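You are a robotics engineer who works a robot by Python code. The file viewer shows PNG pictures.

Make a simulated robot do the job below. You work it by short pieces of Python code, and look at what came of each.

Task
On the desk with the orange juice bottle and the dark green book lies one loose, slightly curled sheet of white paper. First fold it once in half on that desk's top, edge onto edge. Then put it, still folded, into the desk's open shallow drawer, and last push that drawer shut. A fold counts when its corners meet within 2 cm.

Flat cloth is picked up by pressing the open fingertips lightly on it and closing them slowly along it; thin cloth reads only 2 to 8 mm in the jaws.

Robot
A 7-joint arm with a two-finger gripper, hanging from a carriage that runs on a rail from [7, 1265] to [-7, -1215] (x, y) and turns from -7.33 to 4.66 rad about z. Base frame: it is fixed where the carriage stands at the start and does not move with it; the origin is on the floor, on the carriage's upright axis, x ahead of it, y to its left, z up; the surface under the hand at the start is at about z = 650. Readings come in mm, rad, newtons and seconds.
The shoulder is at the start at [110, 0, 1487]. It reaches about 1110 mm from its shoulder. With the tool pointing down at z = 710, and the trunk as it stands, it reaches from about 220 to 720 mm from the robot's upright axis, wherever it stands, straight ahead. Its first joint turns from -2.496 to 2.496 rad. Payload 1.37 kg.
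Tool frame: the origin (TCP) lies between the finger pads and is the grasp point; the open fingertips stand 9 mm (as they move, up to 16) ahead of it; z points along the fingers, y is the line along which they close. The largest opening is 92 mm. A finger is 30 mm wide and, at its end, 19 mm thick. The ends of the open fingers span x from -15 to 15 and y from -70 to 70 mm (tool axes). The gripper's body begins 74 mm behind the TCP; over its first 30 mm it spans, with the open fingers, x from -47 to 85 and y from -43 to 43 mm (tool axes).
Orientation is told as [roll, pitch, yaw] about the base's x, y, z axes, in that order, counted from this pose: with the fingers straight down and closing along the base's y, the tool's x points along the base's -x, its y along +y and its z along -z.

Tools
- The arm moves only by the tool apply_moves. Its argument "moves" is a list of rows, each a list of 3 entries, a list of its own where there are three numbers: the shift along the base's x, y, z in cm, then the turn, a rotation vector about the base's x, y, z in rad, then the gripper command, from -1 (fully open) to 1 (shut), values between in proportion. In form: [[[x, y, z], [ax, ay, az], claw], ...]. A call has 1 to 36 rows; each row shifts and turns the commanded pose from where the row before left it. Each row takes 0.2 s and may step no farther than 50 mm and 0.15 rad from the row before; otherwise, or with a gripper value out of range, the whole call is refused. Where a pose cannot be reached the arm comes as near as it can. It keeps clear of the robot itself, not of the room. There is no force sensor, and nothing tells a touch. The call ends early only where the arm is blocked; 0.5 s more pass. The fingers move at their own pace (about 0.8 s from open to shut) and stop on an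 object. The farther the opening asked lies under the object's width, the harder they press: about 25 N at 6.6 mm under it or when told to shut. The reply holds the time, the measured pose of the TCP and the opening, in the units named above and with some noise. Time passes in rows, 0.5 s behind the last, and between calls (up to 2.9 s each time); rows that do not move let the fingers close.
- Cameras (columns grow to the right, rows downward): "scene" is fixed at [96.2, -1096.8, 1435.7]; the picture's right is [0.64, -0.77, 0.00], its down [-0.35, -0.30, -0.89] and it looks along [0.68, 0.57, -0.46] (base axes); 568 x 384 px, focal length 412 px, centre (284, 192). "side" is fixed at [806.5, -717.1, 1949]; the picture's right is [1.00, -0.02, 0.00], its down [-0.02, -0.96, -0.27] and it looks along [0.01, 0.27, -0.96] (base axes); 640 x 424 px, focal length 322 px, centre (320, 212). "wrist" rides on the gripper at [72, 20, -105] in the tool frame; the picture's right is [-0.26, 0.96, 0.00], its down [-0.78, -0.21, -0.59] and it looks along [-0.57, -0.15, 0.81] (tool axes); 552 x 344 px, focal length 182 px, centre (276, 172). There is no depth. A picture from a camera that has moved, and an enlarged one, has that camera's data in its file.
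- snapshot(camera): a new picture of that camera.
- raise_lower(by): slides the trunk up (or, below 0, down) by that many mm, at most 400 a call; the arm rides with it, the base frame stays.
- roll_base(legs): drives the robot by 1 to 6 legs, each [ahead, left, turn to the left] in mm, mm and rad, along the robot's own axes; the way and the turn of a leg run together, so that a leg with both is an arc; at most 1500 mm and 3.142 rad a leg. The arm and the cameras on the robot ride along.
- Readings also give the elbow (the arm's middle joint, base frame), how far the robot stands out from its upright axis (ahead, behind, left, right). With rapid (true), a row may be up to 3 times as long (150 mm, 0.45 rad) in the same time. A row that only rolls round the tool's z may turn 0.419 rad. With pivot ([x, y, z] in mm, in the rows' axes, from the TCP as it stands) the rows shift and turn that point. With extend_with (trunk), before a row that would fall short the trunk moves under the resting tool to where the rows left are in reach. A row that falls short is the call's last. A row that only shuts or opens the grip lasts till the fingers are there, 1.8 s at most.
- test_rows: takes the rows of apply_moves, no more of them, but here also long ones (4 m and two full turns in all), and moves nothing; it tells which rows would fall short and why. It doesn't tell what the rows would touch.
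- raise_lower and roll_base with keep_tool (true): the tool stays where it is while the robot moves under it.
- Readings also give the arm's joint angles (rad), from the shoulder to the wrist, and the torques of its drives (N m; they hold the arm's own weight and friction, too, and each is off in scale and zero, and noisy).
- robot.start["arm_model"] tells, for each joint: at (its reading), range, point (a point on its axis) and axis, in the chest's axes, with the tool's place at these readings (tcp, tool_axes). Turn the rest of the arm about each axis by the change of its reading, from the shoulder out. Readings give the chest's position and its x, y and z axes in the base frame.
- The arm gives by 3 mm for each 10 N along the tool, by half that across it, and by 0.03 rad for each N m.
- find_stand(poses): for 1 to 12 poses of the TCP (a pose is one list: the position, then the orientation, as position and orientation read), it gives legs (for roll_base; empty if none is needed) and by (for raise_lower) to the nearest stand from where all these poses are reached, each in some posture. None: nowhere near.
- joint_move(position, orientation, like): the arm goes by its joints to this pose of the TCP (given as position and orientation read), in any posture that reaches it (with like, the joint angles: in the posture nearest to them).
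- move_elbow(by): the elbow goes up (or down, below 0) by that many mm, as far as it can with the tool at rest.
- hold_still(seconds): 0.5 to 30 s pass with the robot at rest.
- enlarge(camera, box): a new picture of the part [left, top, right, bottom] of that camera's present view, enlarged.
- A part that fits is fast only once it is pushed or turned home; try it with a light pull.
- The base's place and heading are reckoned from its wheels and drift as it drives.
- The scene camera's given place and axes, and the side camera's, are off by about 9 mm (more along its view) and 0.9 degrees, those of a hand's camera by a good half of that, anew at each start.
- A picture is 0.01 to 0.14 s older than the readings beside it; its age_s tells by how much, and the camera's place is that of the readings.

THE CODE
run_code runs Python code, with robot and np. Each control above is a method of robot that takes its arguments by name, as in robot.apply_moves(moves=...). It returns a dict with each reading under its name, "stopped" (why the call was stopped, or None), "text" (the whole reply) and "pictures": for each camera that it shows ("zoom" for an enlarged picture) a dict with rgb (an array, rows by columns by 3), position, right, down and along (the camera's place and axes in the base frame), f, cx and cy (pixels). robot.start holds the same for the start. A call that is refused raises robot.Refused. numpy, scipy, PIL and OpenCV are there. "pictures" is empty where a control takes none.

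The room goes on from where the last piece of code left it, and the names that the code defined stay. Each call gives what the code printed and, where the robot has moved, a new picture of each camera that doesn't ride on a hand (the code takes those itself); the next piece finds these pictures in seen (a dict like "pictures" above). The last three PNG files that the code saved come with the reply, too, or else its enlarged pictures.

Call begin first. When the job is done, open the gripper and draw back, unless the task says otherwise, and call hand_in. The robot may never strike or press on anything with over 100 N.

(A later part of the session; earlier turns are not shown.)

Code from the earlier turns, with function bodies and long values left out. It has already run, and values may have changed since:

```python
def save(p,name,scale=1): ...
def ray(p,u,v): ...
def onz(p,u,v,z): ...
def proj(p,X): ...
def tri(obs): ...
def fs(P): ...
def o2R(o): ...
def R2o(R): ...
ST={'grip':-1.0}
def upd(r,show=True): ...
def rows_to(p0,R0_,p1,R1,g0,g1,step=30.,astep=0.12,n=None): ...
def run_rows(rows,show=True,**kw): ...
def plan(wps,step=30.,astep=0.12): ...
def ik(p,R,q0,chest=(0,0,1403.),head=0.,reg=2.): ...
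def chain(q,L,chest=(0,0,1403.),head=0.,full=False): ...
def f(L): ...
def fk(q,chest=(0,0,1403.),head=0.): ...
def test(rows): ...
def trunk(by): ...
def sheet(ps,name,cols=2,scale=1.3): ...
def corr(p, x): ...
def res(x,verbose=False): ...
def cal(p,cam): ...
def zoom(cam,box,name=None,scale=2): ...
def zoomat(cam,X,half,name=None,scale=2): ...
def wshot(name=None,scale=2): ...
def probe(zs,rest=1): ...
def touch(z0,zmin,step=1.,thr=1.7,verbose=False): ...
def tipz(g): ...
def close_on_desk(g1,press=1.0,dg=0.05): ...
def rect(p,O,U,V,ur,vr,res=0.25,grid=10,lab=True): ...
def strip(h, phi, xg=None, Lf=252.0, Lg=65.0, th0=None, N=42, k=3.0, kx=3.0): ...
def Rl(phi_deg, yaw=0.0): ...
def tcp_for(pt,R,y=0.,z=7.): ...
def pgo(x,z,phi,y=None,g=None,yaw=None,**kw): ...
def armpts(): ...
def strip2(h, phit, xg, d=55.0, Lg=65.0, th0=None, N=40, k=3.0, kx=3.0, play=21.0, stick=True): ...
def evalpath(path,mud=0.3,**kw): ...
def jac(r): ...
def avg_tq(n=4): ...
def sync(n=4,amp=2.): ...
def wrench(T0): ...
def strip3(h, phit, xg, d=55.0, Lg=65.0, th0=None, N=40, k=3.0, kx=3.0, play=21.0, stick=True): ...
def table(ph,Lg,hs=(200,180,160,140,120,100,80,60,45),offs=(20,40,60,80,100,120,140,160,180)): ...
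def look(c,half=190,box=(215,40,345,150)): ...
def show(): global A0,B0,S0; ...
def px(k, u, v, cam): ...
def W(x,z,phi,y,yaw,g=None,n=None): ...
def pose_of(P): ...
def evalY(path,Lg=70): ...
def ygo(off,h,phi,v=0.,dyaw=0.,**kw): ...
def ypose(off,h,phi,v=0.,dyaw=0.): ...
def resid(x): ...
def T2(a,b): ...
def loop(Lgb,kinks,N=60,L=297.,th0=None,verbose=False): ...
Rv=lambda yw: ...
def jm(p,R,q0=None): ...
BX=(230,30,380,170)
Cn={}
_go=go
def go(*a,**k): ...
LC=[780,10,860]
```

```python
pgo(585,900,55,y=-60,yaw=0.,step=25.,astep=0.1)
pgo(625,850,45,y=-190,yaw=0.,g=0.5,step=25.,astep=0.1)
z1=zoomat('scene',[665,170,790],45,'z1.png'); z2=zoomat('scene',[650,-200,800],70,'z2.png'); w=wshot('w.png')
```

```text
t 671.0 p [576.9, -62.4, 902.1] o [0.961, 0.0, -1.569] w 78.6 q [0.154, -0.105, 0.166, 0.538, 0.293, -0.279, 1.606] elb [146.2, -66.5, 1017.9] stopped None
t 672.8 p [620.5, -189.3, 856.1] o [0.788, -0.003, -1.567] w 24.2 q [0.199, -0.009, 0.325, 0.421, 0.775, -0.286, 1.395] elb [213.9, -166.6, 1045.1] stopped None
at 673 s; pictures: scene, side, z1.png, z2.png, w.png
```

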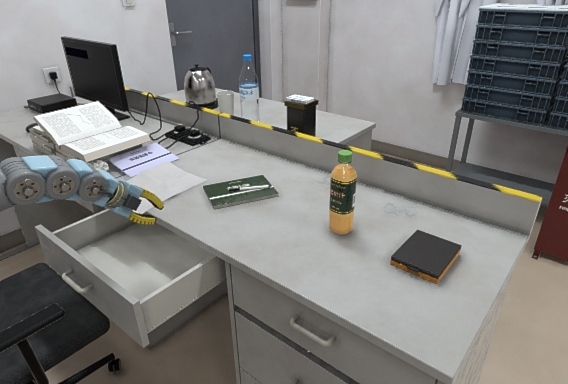

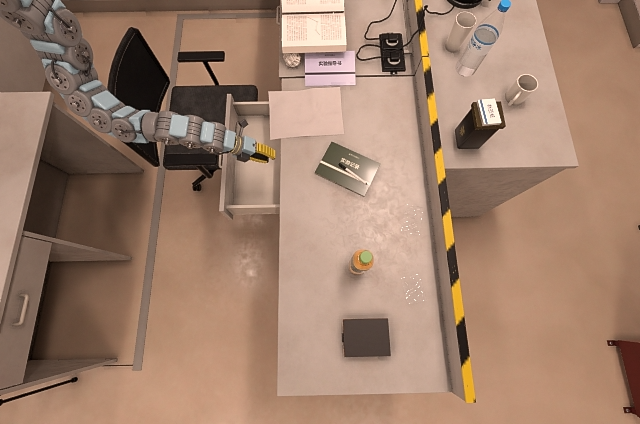

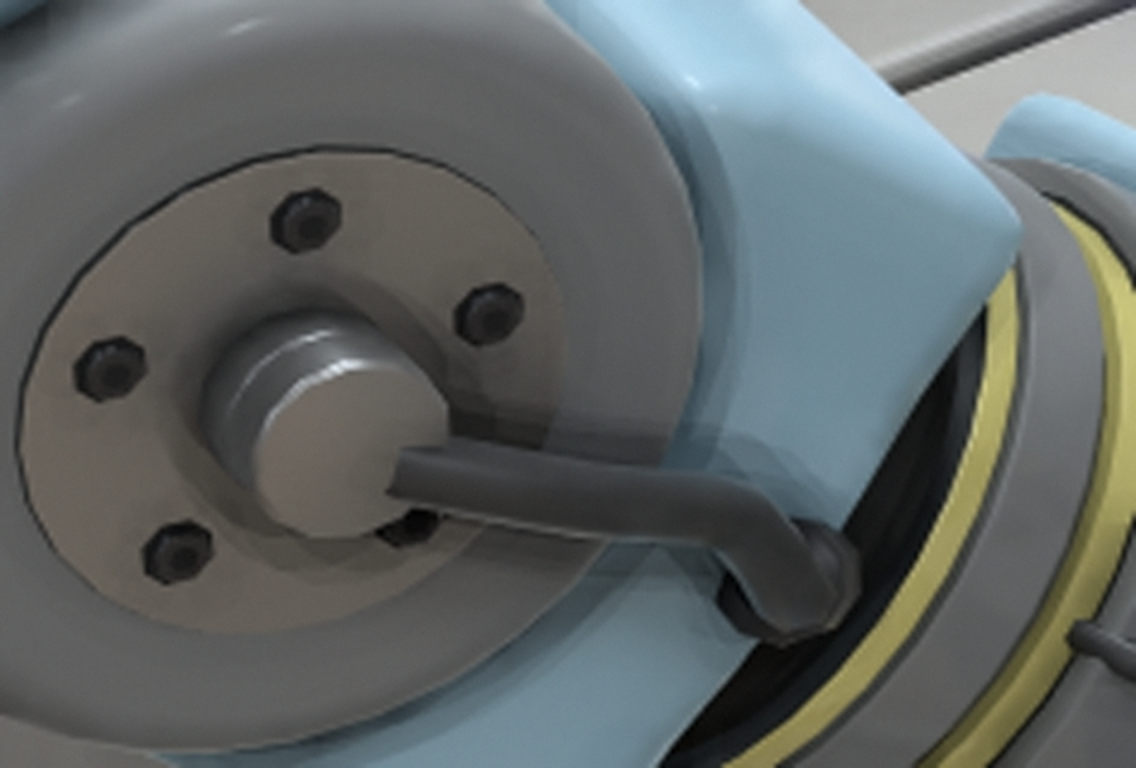

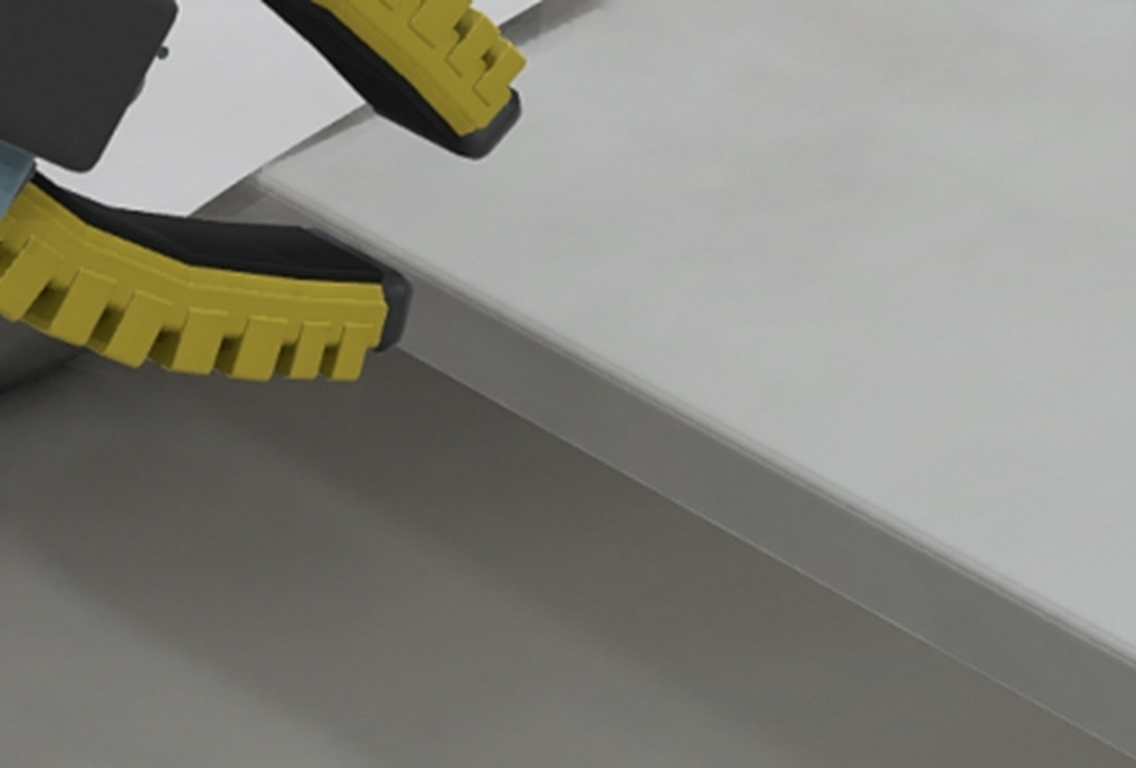

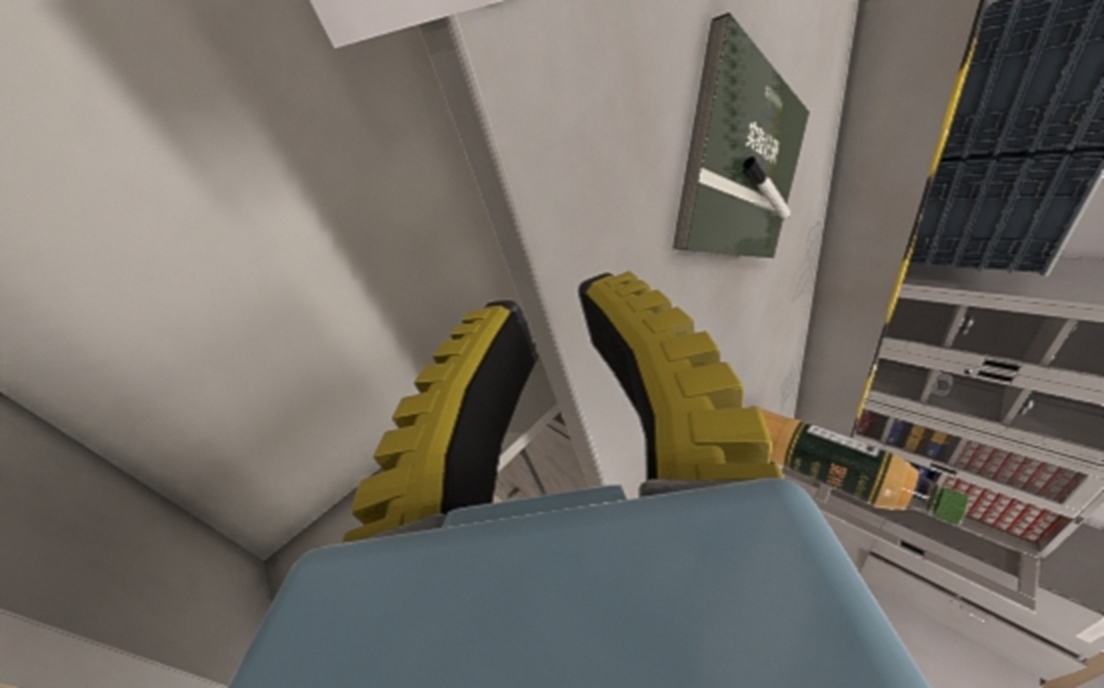

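```python
def onx(P,u,v,x):
    d=np.array(P['along'])+np.array(P['right'])*(u-P['cx'])/P['f']+np.array(P['down'])*(v-P['cy'])/P['f']
    return np.array(P['position'])+d*(x-P['position'][0])/d[0]
print(onx(z2,400,578/2,661),onx(z2,400,480/2,661))
def feel(d,n=10,step=1.,lim=2.2):
    d=np.array(d,float); p0=ST['cp'].copy(); out=[]
    for i in range(1,n+1):
        _go(p0+d*step*i,n=1,show=False,check=False)
        e=(ST['cp']-ST['p'])@d; out.append((round(ST['cp']@d,1),round(ST['p']@d,1)))
        if e>lim and i>1 and out[-1][1]-out[-2][1]<0.45*step: break
    print(out); return ST['p'].copy()
R45=Rl(45,0)
def tipY(g): return float(np.interp(g,[-1,-.5,0,.5,.8,1],[56.5,39.5,26,13,6,0]))
def tipZ(g): return float(np.interp(g,[-1,-.5,0,.5,.8,1],[10,14.3,15.5,12.5,10,7.5]))
sync()
# far finger's inner corner onto the top
go(tcp_for([672,-190,808],R45,13,12.5),R45,step=10.); p=feel([0,0,-1],12); print('far inner corner',p+R45@[0,13,12.5])
go(tcp_for([672,-190,806],R45,13,12.5),R45,step=10.,show=False)
# near finger's inner corner onto the front face
go(tcp_for([653,-190,788],R45,-13,12.5),R45,step=10.); p=feel([1,0,0],13); print('near inner corner',p+R45@[0,-13,12.5])
z2=zoomat('scene',[655,-195,800],50,'z2.png'); w=wshot('w.png')
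go(tcp_for([653,-190,788],R45,-13,12.5),R45,step=10.)
```

```text
[ 661.    -247.123  771.474] [ 661.    -251.75   794.536]
sync [-0.725  0.4    0.95 ] [0.512 0.987 0.367] [-0.002 -0.004  0.002]
t 676.9 p [655.0, -190.9, 807.1] o [0.788, 0.001, -1.564] w 24.2 q [0.093, 0.031, 0.278, 0.335, 0.792, -0.237, 1.236] elb [258.0, -149.6, 1029.9] stopped None
[(np.float64(-806.6), np.float64(-806.1)), (np.float64(-805.6), np.float64(-805.2)), (np.float64(-804.6), np.float64(-804.4)), (np.float64(-803.6), np.float64(-804.6)), (np.float64(-802.6), np.float64(-802.3)), (np.float64(-801.6), np.float64(-800.7)), (np.float64(-800.6), np.float64(-800.6)), (np.float64(-799.6), np.float64(-798.9)), (np.float64(-798.6), np.float64(-798.8)), (np.float64(-797.6), np.float64(-798.7)), (np.float64(-796.6), np.float64(-799.5))]
far inner corner [ 671.931 -191.1    799.854]
t 683.3 p [654.9, -191.2, 805.7] o [0.787, 0.001, -1.566] w 24.3 q [0.059, 0.031, 0.291, 0.328, 0.819, -0.229, 1.241] elb [256.9, -151.5, 1029.9] stopped None
[(np.float64(654.4), np.float64(654.8)), (np.float64(655.4), np.float64(655.2)), (np.float64(656.4), np.float64(657.3)), (np.float64(657.4), np.float64(657.6)), (np.float64(658.4), np.float64(659.1)), (np.float64(659.4), np.float64(660.3)), (np.float64(660.4), np.float64(660.4)), (np.float64(661.4), np.float64(660.7)), (np.float64(662.4), np.float64(659.6))]
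near inner corner [ 659.246 -191.6    786.469]
t 687.9 p [654.5, -189.5, 806.5] o [0.785, 0.001, -1.566] w 24.2 q [0.063, 0.031, 0.29, 0.33, 0.808, -0.23, 1.251] elb [258.1, -150.3, 1030.9] stopped None
at 688 s; pictures: scene, side, z2.png, w.png
```

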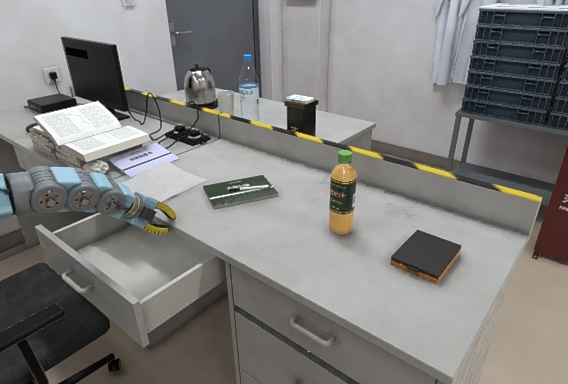

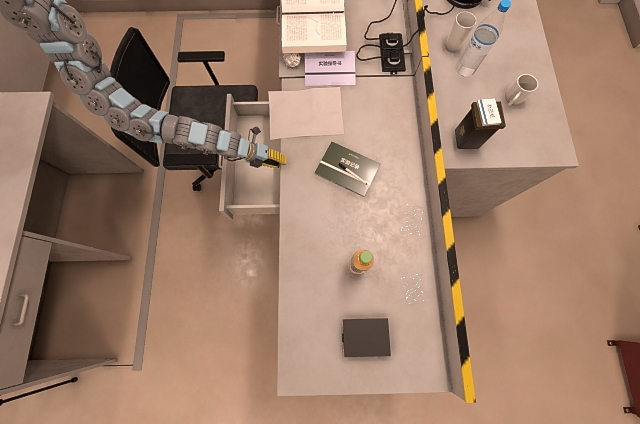

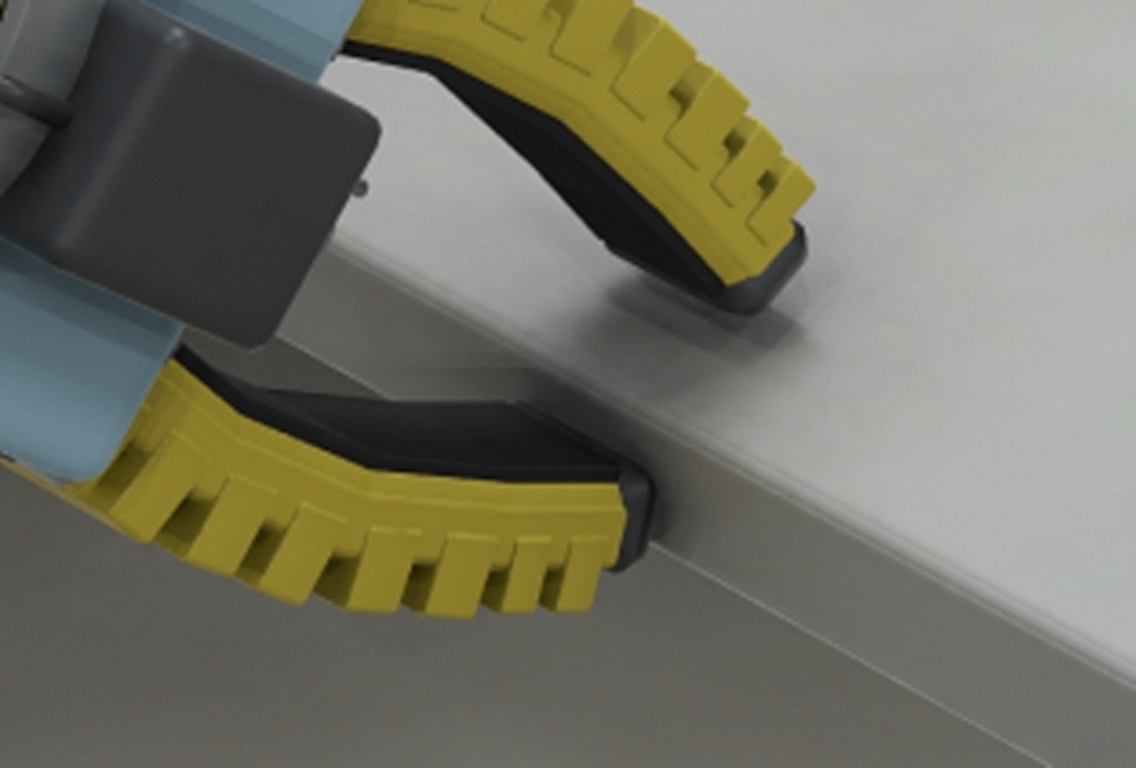

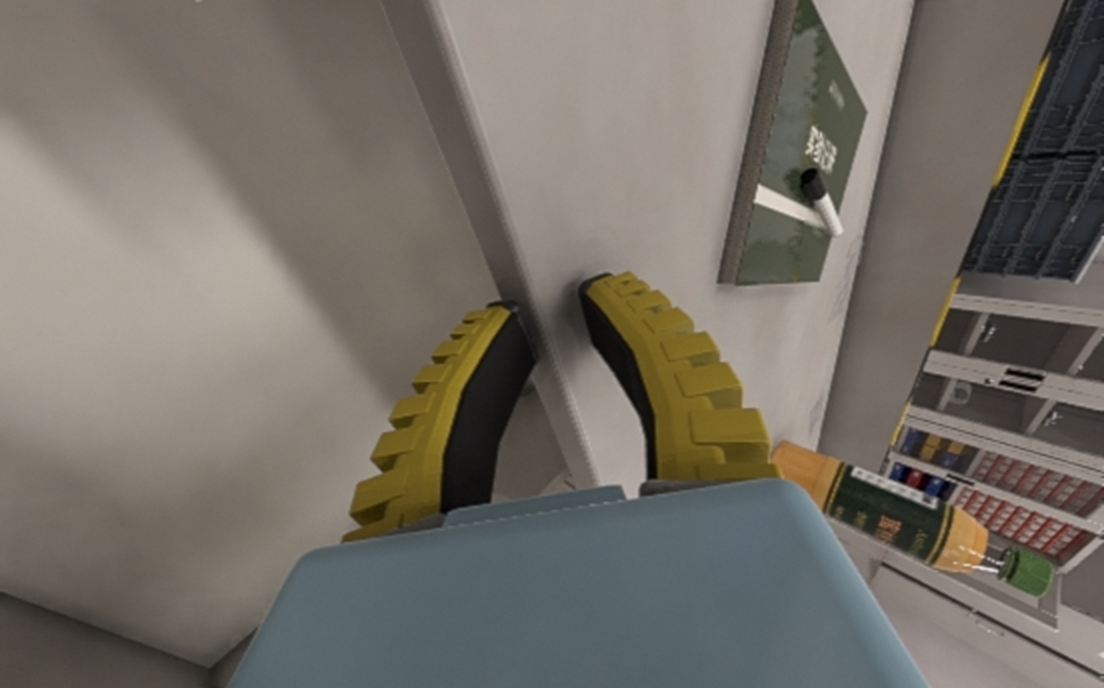

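```python
go(tcp_for([625,-190,850],R45),R45,step=20.,show=False)
pgo(640,940,45,y=-60,yaw=0.,step=30.,show=False)
r=robot.raise_lower(by=-60); upd(r); ST['cp']=ST['p'].copy(); ST['cR']=ST['R'].copy(); print(r['chest position'])
jm([700,-60,960],Rl(15,0),[0,0.25,0,0.4,0,-0.6,1.57]); sync()
z1=zoomat('scene',[765,20,810],140,'z1.png'); z2=zoomat('side',[765,20,805],140,'z2.png'); w=wshot('w.png')
```

```text
t 691.9 p [633.9, -62.3, 885.7] o [0.785, 0.001, -1.568] w 24.2 q [0.11, -0.023, 0.23, 0.548, 0.391, -0.428, 1.742] elb [239.9, -96.2, 995.8] stopped None
[-0.5, 0.3, 1414.4]
like [-0.07  0.18  0.31  0.45  0.65 -0.68  1.78] 0.04
t 694.5 p [699.3, -58.7, 958.9] o [0.263, -0.001, -1.569] w 24.2 q [-0.175, 0.175, 0.422, 0.429, 0.834, -0.646, 1.836] elb [426.6, -120.7, 1137.6] stopped None
sync [ 1.075 -0.925  1.125] [0.277 1.24  0.228] [-0.  0. -0.]
at 697 s; pictures: scene, side, z1.png, z2.png, w.png
```

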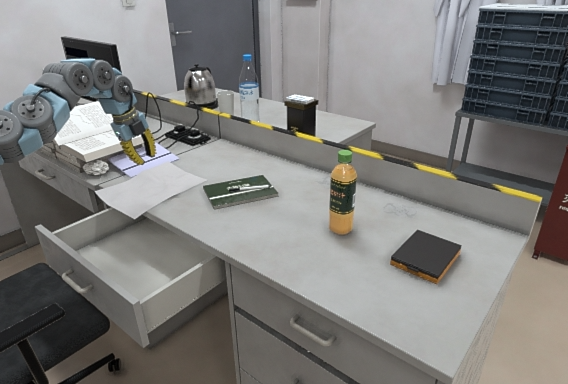

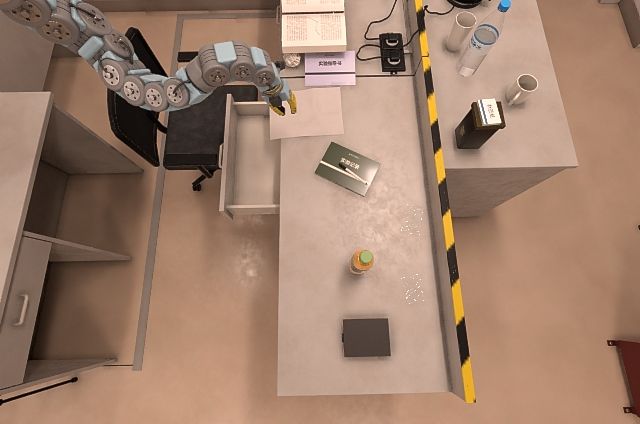

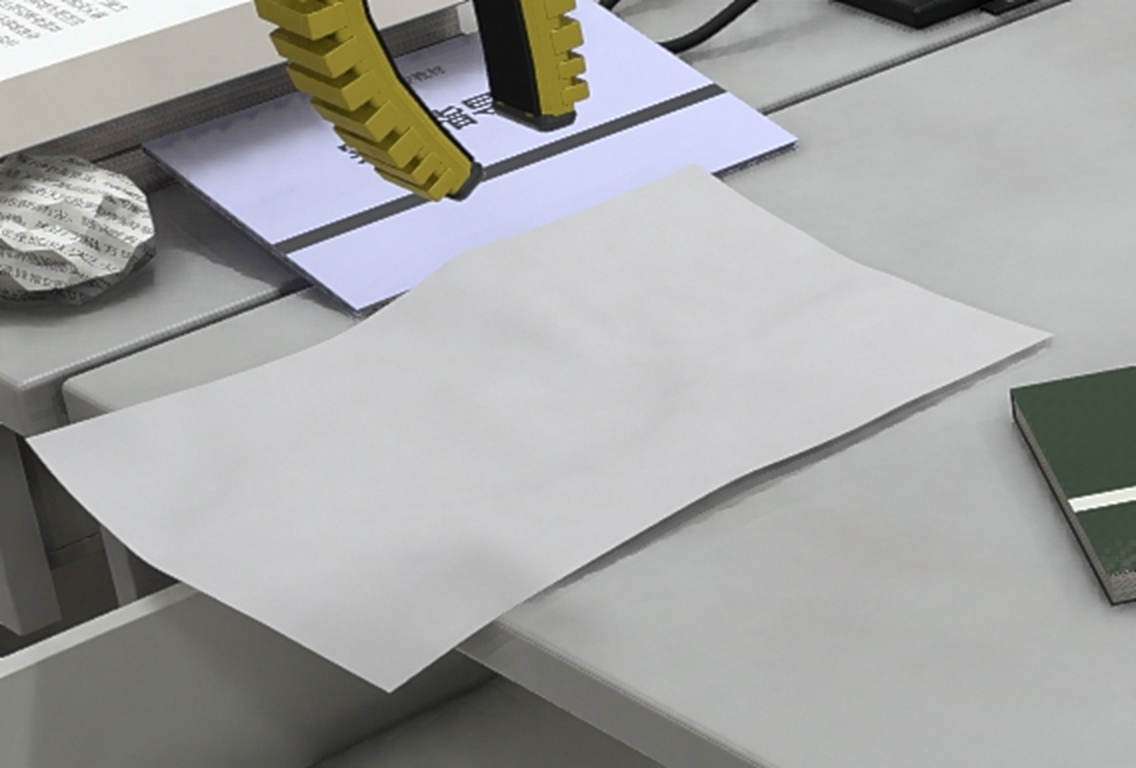

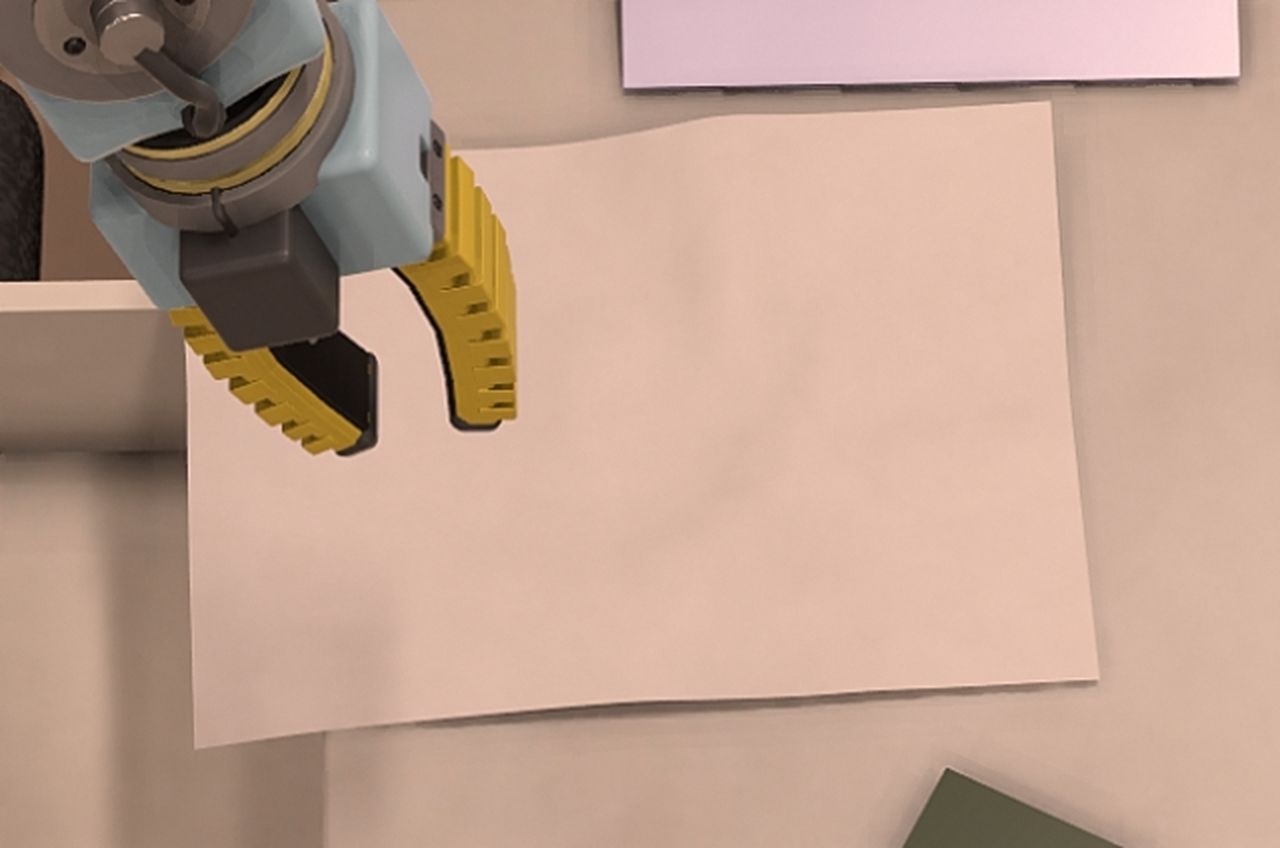

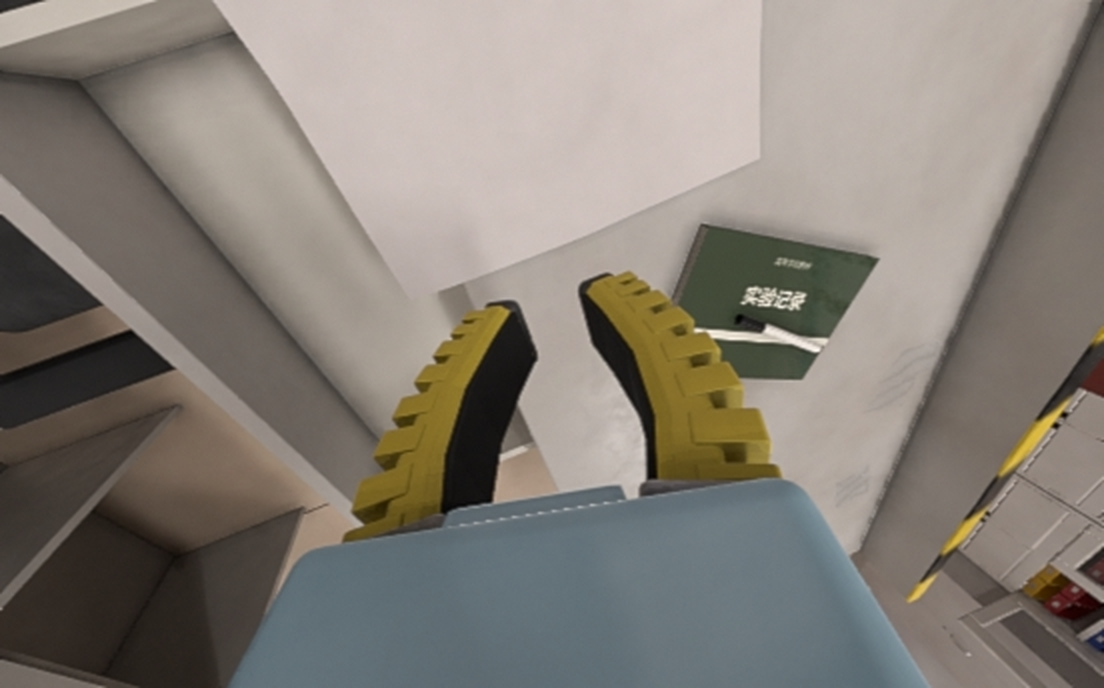

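```python
Cn['NL']=tri([(z1,26/2,438/2),px(1,934,205,'side')]); print(Cn['NL']); Cn['NL']=Cn['NL'][0]
for n,a,b in [('NR',(390,692),(195,748)),('FL',(695,165),(1051,101)),('FR',(1054,337),(1099,680))]:
    Cn[n]=T2(a,b)[0]; print(n,T2(a,b))
print('FR by wrist',tri([(w,760/2,159/2),(z1,1054/2,337/2),(z2,1099/2,680/2)]),'NR',tri([(w,410/2,299/2),(z1,390/2,692/2),(z2,195/2,748/2)]))
mN=(Cn['NL']+Cn['NR'])/2; mF=(Cn['FL']+Cn['FR'])/2; mL=(Cn['NL']+Cn['FL'])/2; mR=(Cn['NR']+Cn['FR'])/2
print('len',np.linalg.norm(Cn['FL']-Cn['NL']),np.linalg.norm(Cn['FR']-Cn['NR']),'wid',np.linalg.norm(Cn['NL']-Cn['NR']),np.linalg.norm(Cn['FL']-Cn['FR']))
y1=np.arctan2(*(mF-mN)[[1,0]]); y2=np.arctan2(*(mL-mR)[[1,0]])-np.pi/2; cs=(mN+mF)[:2]/2; print(y1,y2,cs)
ysh=(y1+y2)/2; us=np.array([np.cos(ysh),np.sin(ysh)])
g0=cs+5.7*us
go([g0[0],g0[1],900],Rv(ysh),step=25.)
trunk(-30)
jm([g0[0],g0[1],860],Rv(ysh),[0,0.35,0,0.2,0,-0.6,1.57]); sync()
go([g0[0],g0[1],830],Rv(ysh),step=15.,show=False)
go([g0[0],g0[1],818],step=4.,show=False)
p=feel([0,0,-1],7,lim=1.6); print(p)
z1=zoomat('scene',[765,20,810],140,'z1.png'); z2=zoomat('side',[765,20,805],140,'z2.png'); w=wshot('w.png')
```

```text
(array([610.9, 115.1, 820.8]), array([0.3, 0.3]))
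NR (array([617.7, -87.1, 790.8]), array([0.1, 0.1]))
FL (array([904.7, 129.7, 819.3]), array([0.2, 0.2]))
FR (array([912.7, -75.9, 800.8]), array([0., 0.]))
FR by wrist (array([912.7, -76. , 801. ]), array([0.2, 0.2, 0.1])) NR (array([617.7, -86.7, 790.3]), array([0.2, 0.3, 0.2]))
len 294.1663644946513 295.38185455440555 wid 204.5264775035252 206.58559969175005
0.043789923399944496 0.036276378822388544 [761.5   20.45]
t 698.5 p [768.2, 21.9, 900.5] o [-0.004, 0.005, -1.535] w 24.2 q [-0.525, 0.354, 0.339, 0.133, 0.314, -0.564, 1.482] elb [541.8, 34.7, 1184.7] stopped None
t 699.8 p [766.5, 22.8, 899.6] o [-0.002, 0.002, -1.534] w 24.2 q [-0.541, 0.349, 0.361, 0.162, 0.349, -0.6, 1.503] elb [541.2, 27.8, 1167.2] stopped None
[0.7, -0.0, 1387.8] [-308.0, 273.0]
like [-0.02  0.32 -0.01  0.22 -0.01 -0.61  1.56] 0.0
t 702.1 p [767.4, 21.5, 860.0] o [0.0, 0.001, -1.532] w 24.2 q [-0.195, 0.326, 0.12, 0.202, 0.14, -0.6, 1.557] elb [541.4, 13.3, 1124.6] stopped None
sync [-0.075 -1.15  -0.25 ] [0.776 0.492 0.497] [-0.001 -0.     0.001]
[(np.float64(-817.0), np.float64(-816.8)), (np.float64(-816.0), np.float64(-816.3)), (np.float64(-815.0), np.float64(-816.2)), (np.float64(-814.0), np.float64(-816.2))]
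[766.7  20.4 816.2]
at 709 s; pictures: scene, side, z1.png, z2.png, w.png
```

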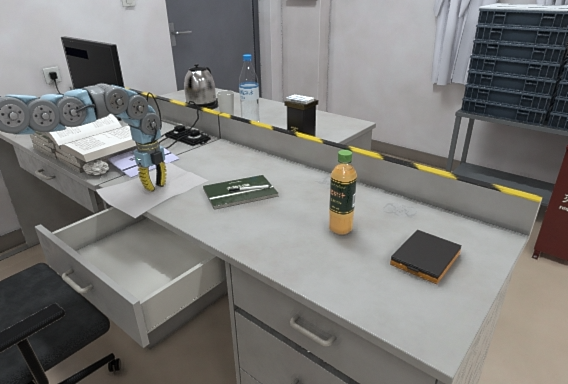

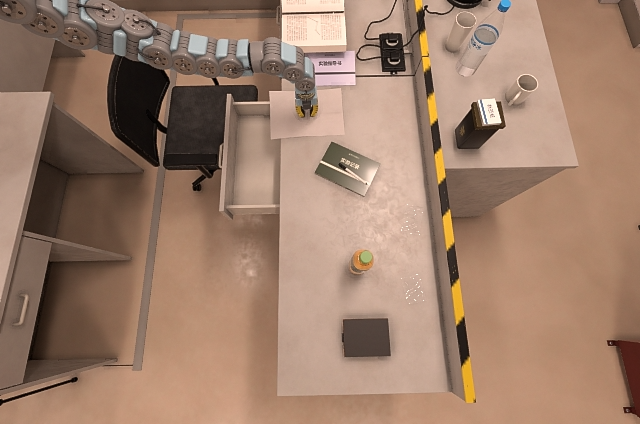

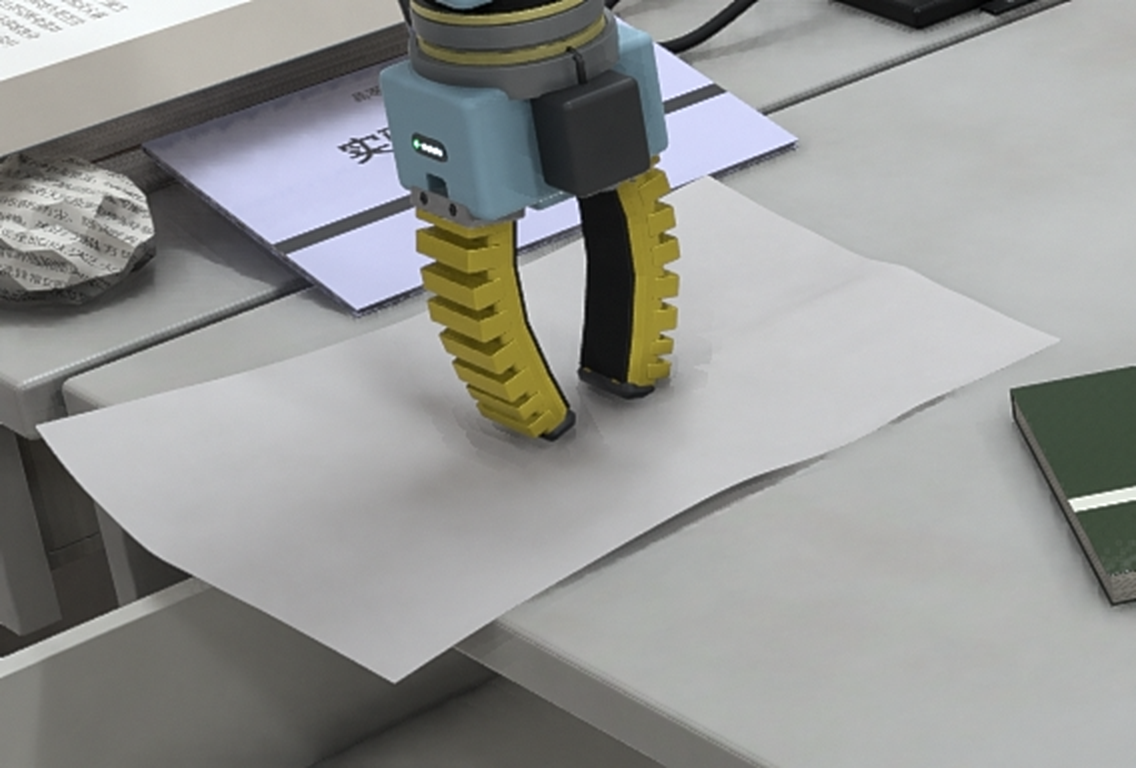

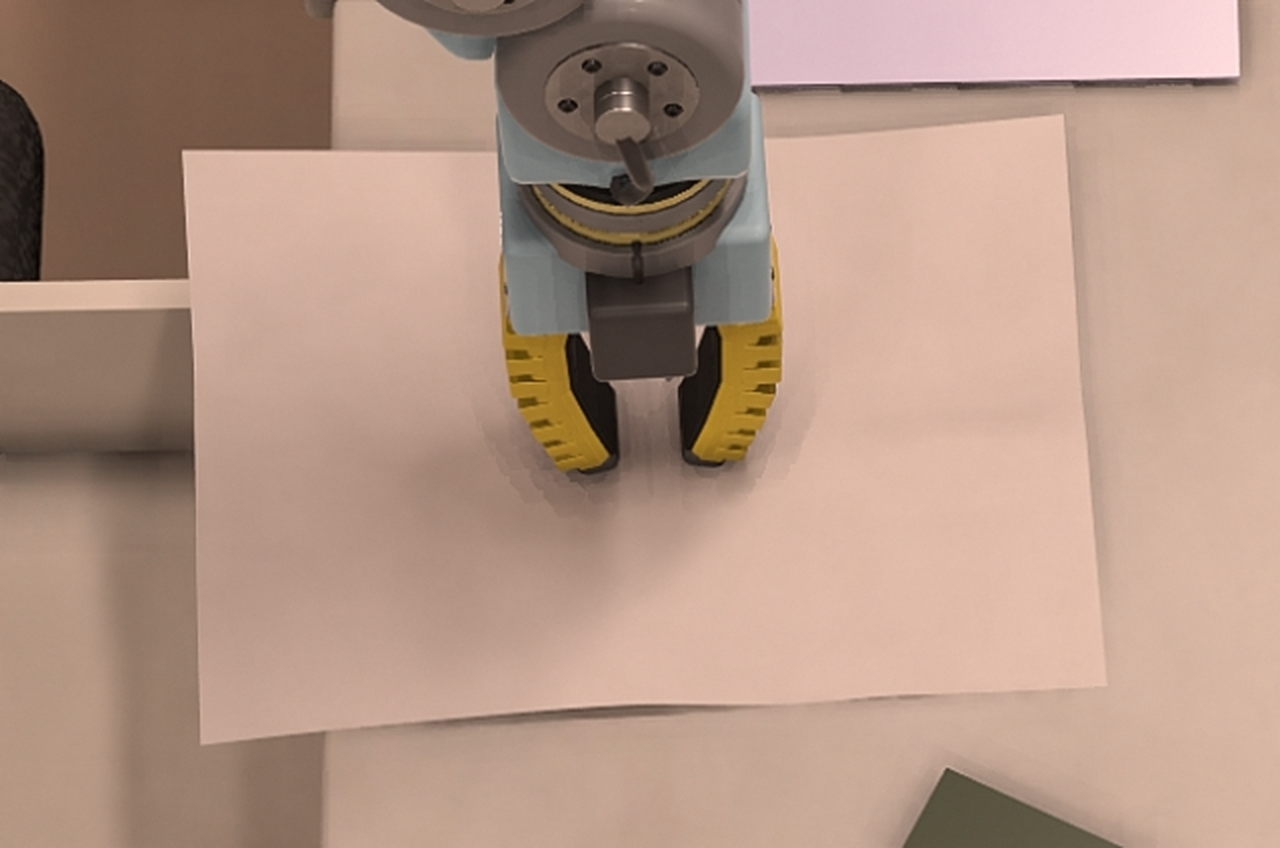

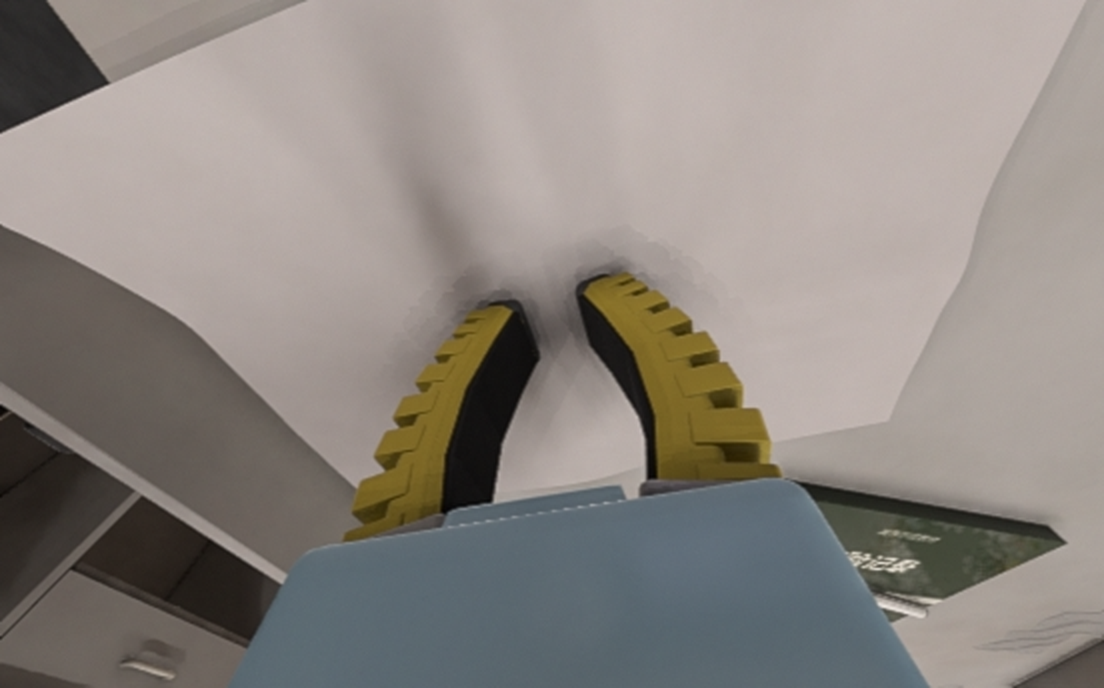

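```python
for n,a,b in [('NL',(37,426),(182,150)),('NR',(396,683),(201,744)),('FL',(708,176),(1064,114)),('FR',(1060,340),(1107,685))]:
    Cn[n]=T2(a,b)[0]; print(n,T2(a,b))
mN=(Cn['NL']+Cn['NR'])/2; mF=(Cn['FL']+Cn['FR'])/2; mL=(Cn['NL']+Cn['FL'])/2; mR=(Cn['NR']+Cn['FR'])/2
print('len',np.linalg.norm(Cn['FL']-Cn['NL']),np.linalg.norm(Cn['FR']-Cn['NR']))
y1=np.arctan2(*(mF-mN)[[1,0]]); y2=np.arctan2(*(mL-mR)[[1,0]])-np.pi/2; cs=(mN+mF)[:2]/2; print(y1,y2,cs,ST['cp'],ysh)
ZP=814.4
go([760,0,ZP],Rv(0),step=8.,show=False)
go([708,-3,ZP],Rv(0),step=8.)
LC=[690,-30,790]; BX=(235,70,355,170)
look(LC,160,BX)
go([690,-40,ZP],Rv(0),step=8.)
look(LC,160,BX); show()
```

```text
NL (array([615.2, 115.1, 824. ]), array([0.2, 0.2]))
NR (array([620.1, -87.2, 793.1]), array([0.3, 0.3]))
FL (array([909.5, 129.1, 813. ]), array([0.3, 0.3]))
FR (array([915.3, -76.3, 798.6]), array([0.2, 0.2]))
len 294.8380742034515 295.45236502691927
0.042214092276421235 0.02623876461715091 [765.025  20.175] [767.195  20.678 814.   ] 0.04003315111116652
t 712.3 p [709.1, -2.8, 815.5] o [0.001, 0.001, -1.567] w 22.5 q [-0.14, 0.234, 0.124, 0.3, 0.199, -0.637, 1.614] elb [478.4, -11.6, 1057.6] stopped None
t 714.1 p [691.0, -36.3, 815.7] o [0.001, 0.004, -1.567] w 22.5 q [-0.08, 0.213, 0.136, 0.33, 0.239, -0.654, 1.576] elb [462.5, -40.1, 1049.0] stopped None
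at 714 s; pictures: scene, side, a.png, b.png, c.png
```

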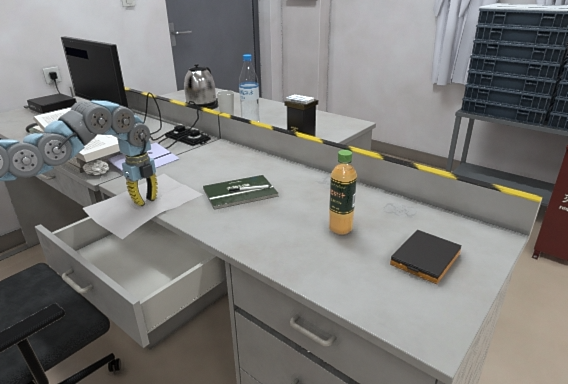

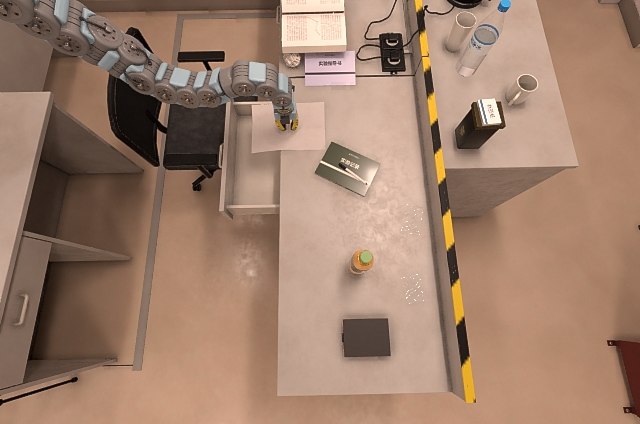

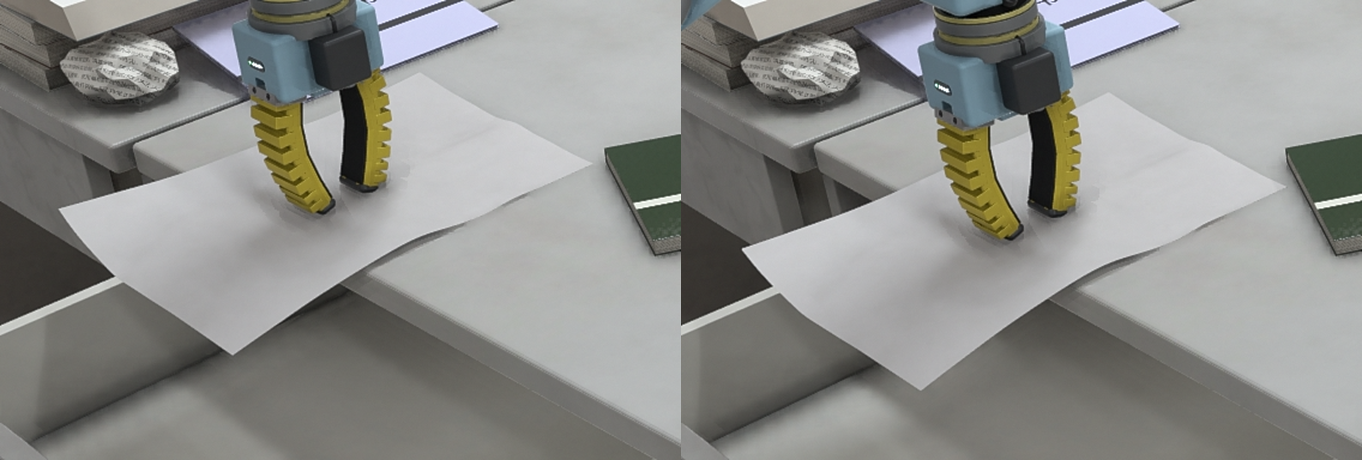

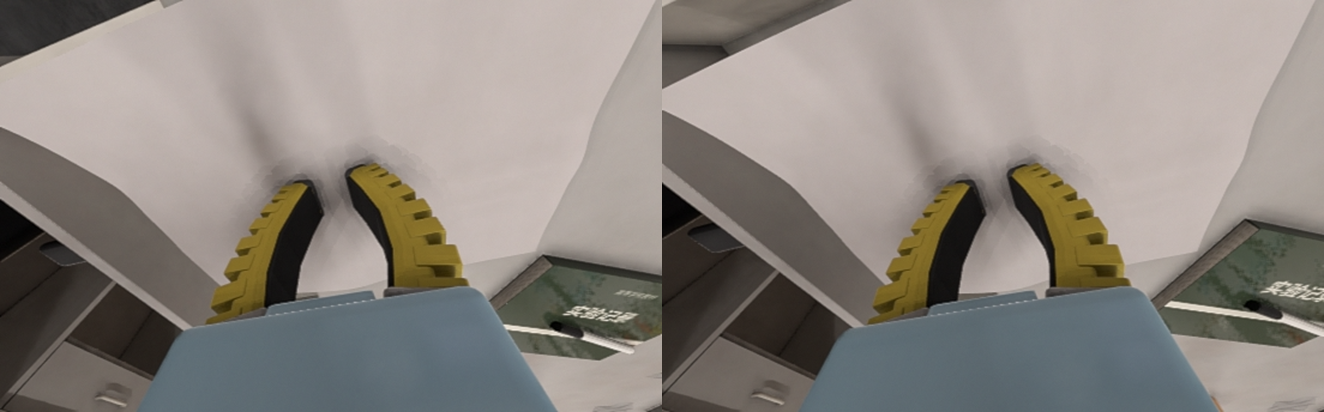

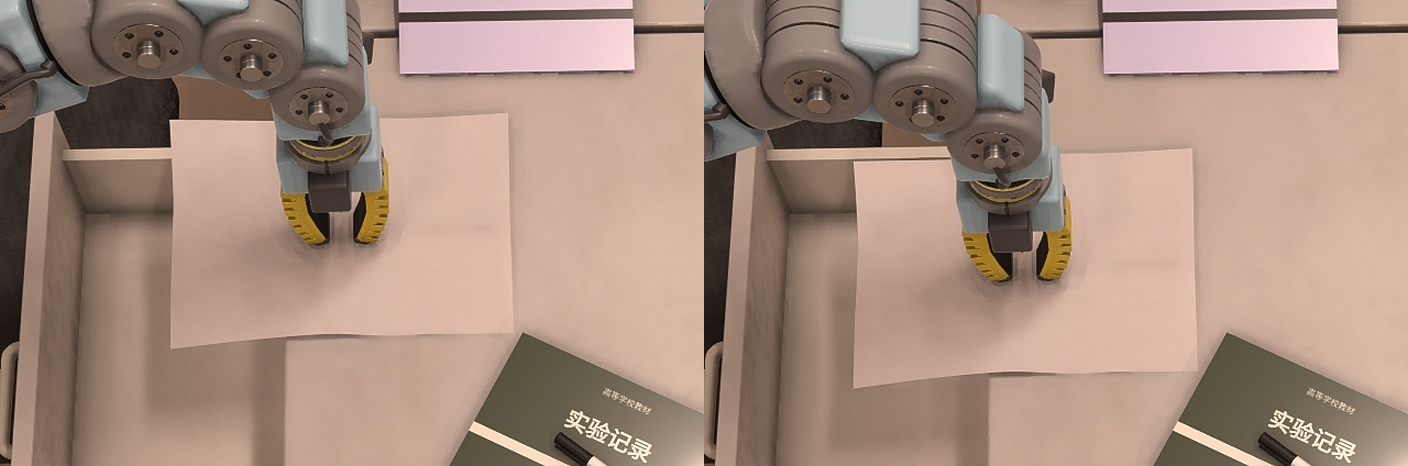

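```python
go([662,-40,ZP],Rv(0),step=6.)
z1=zoomat('scene',[670,-40,790],140,'z1.png'); z2=zoomat('side',[670,-40,795],140,'z2.png'); w=wshot('w.png')
```

```text
t 715.6 p [661.9, -40.2, 816.0] o [0.002, 0.001, -1.567] w 22.5 q [-0.047, 0.178, 0.129, 0.377, 0.25, -0.681, 1.597] elb [437.1, -46.5, 1033.3] stopped None
at 716 s; pictures: scene, side, z1.png, z2.png, w.png
```

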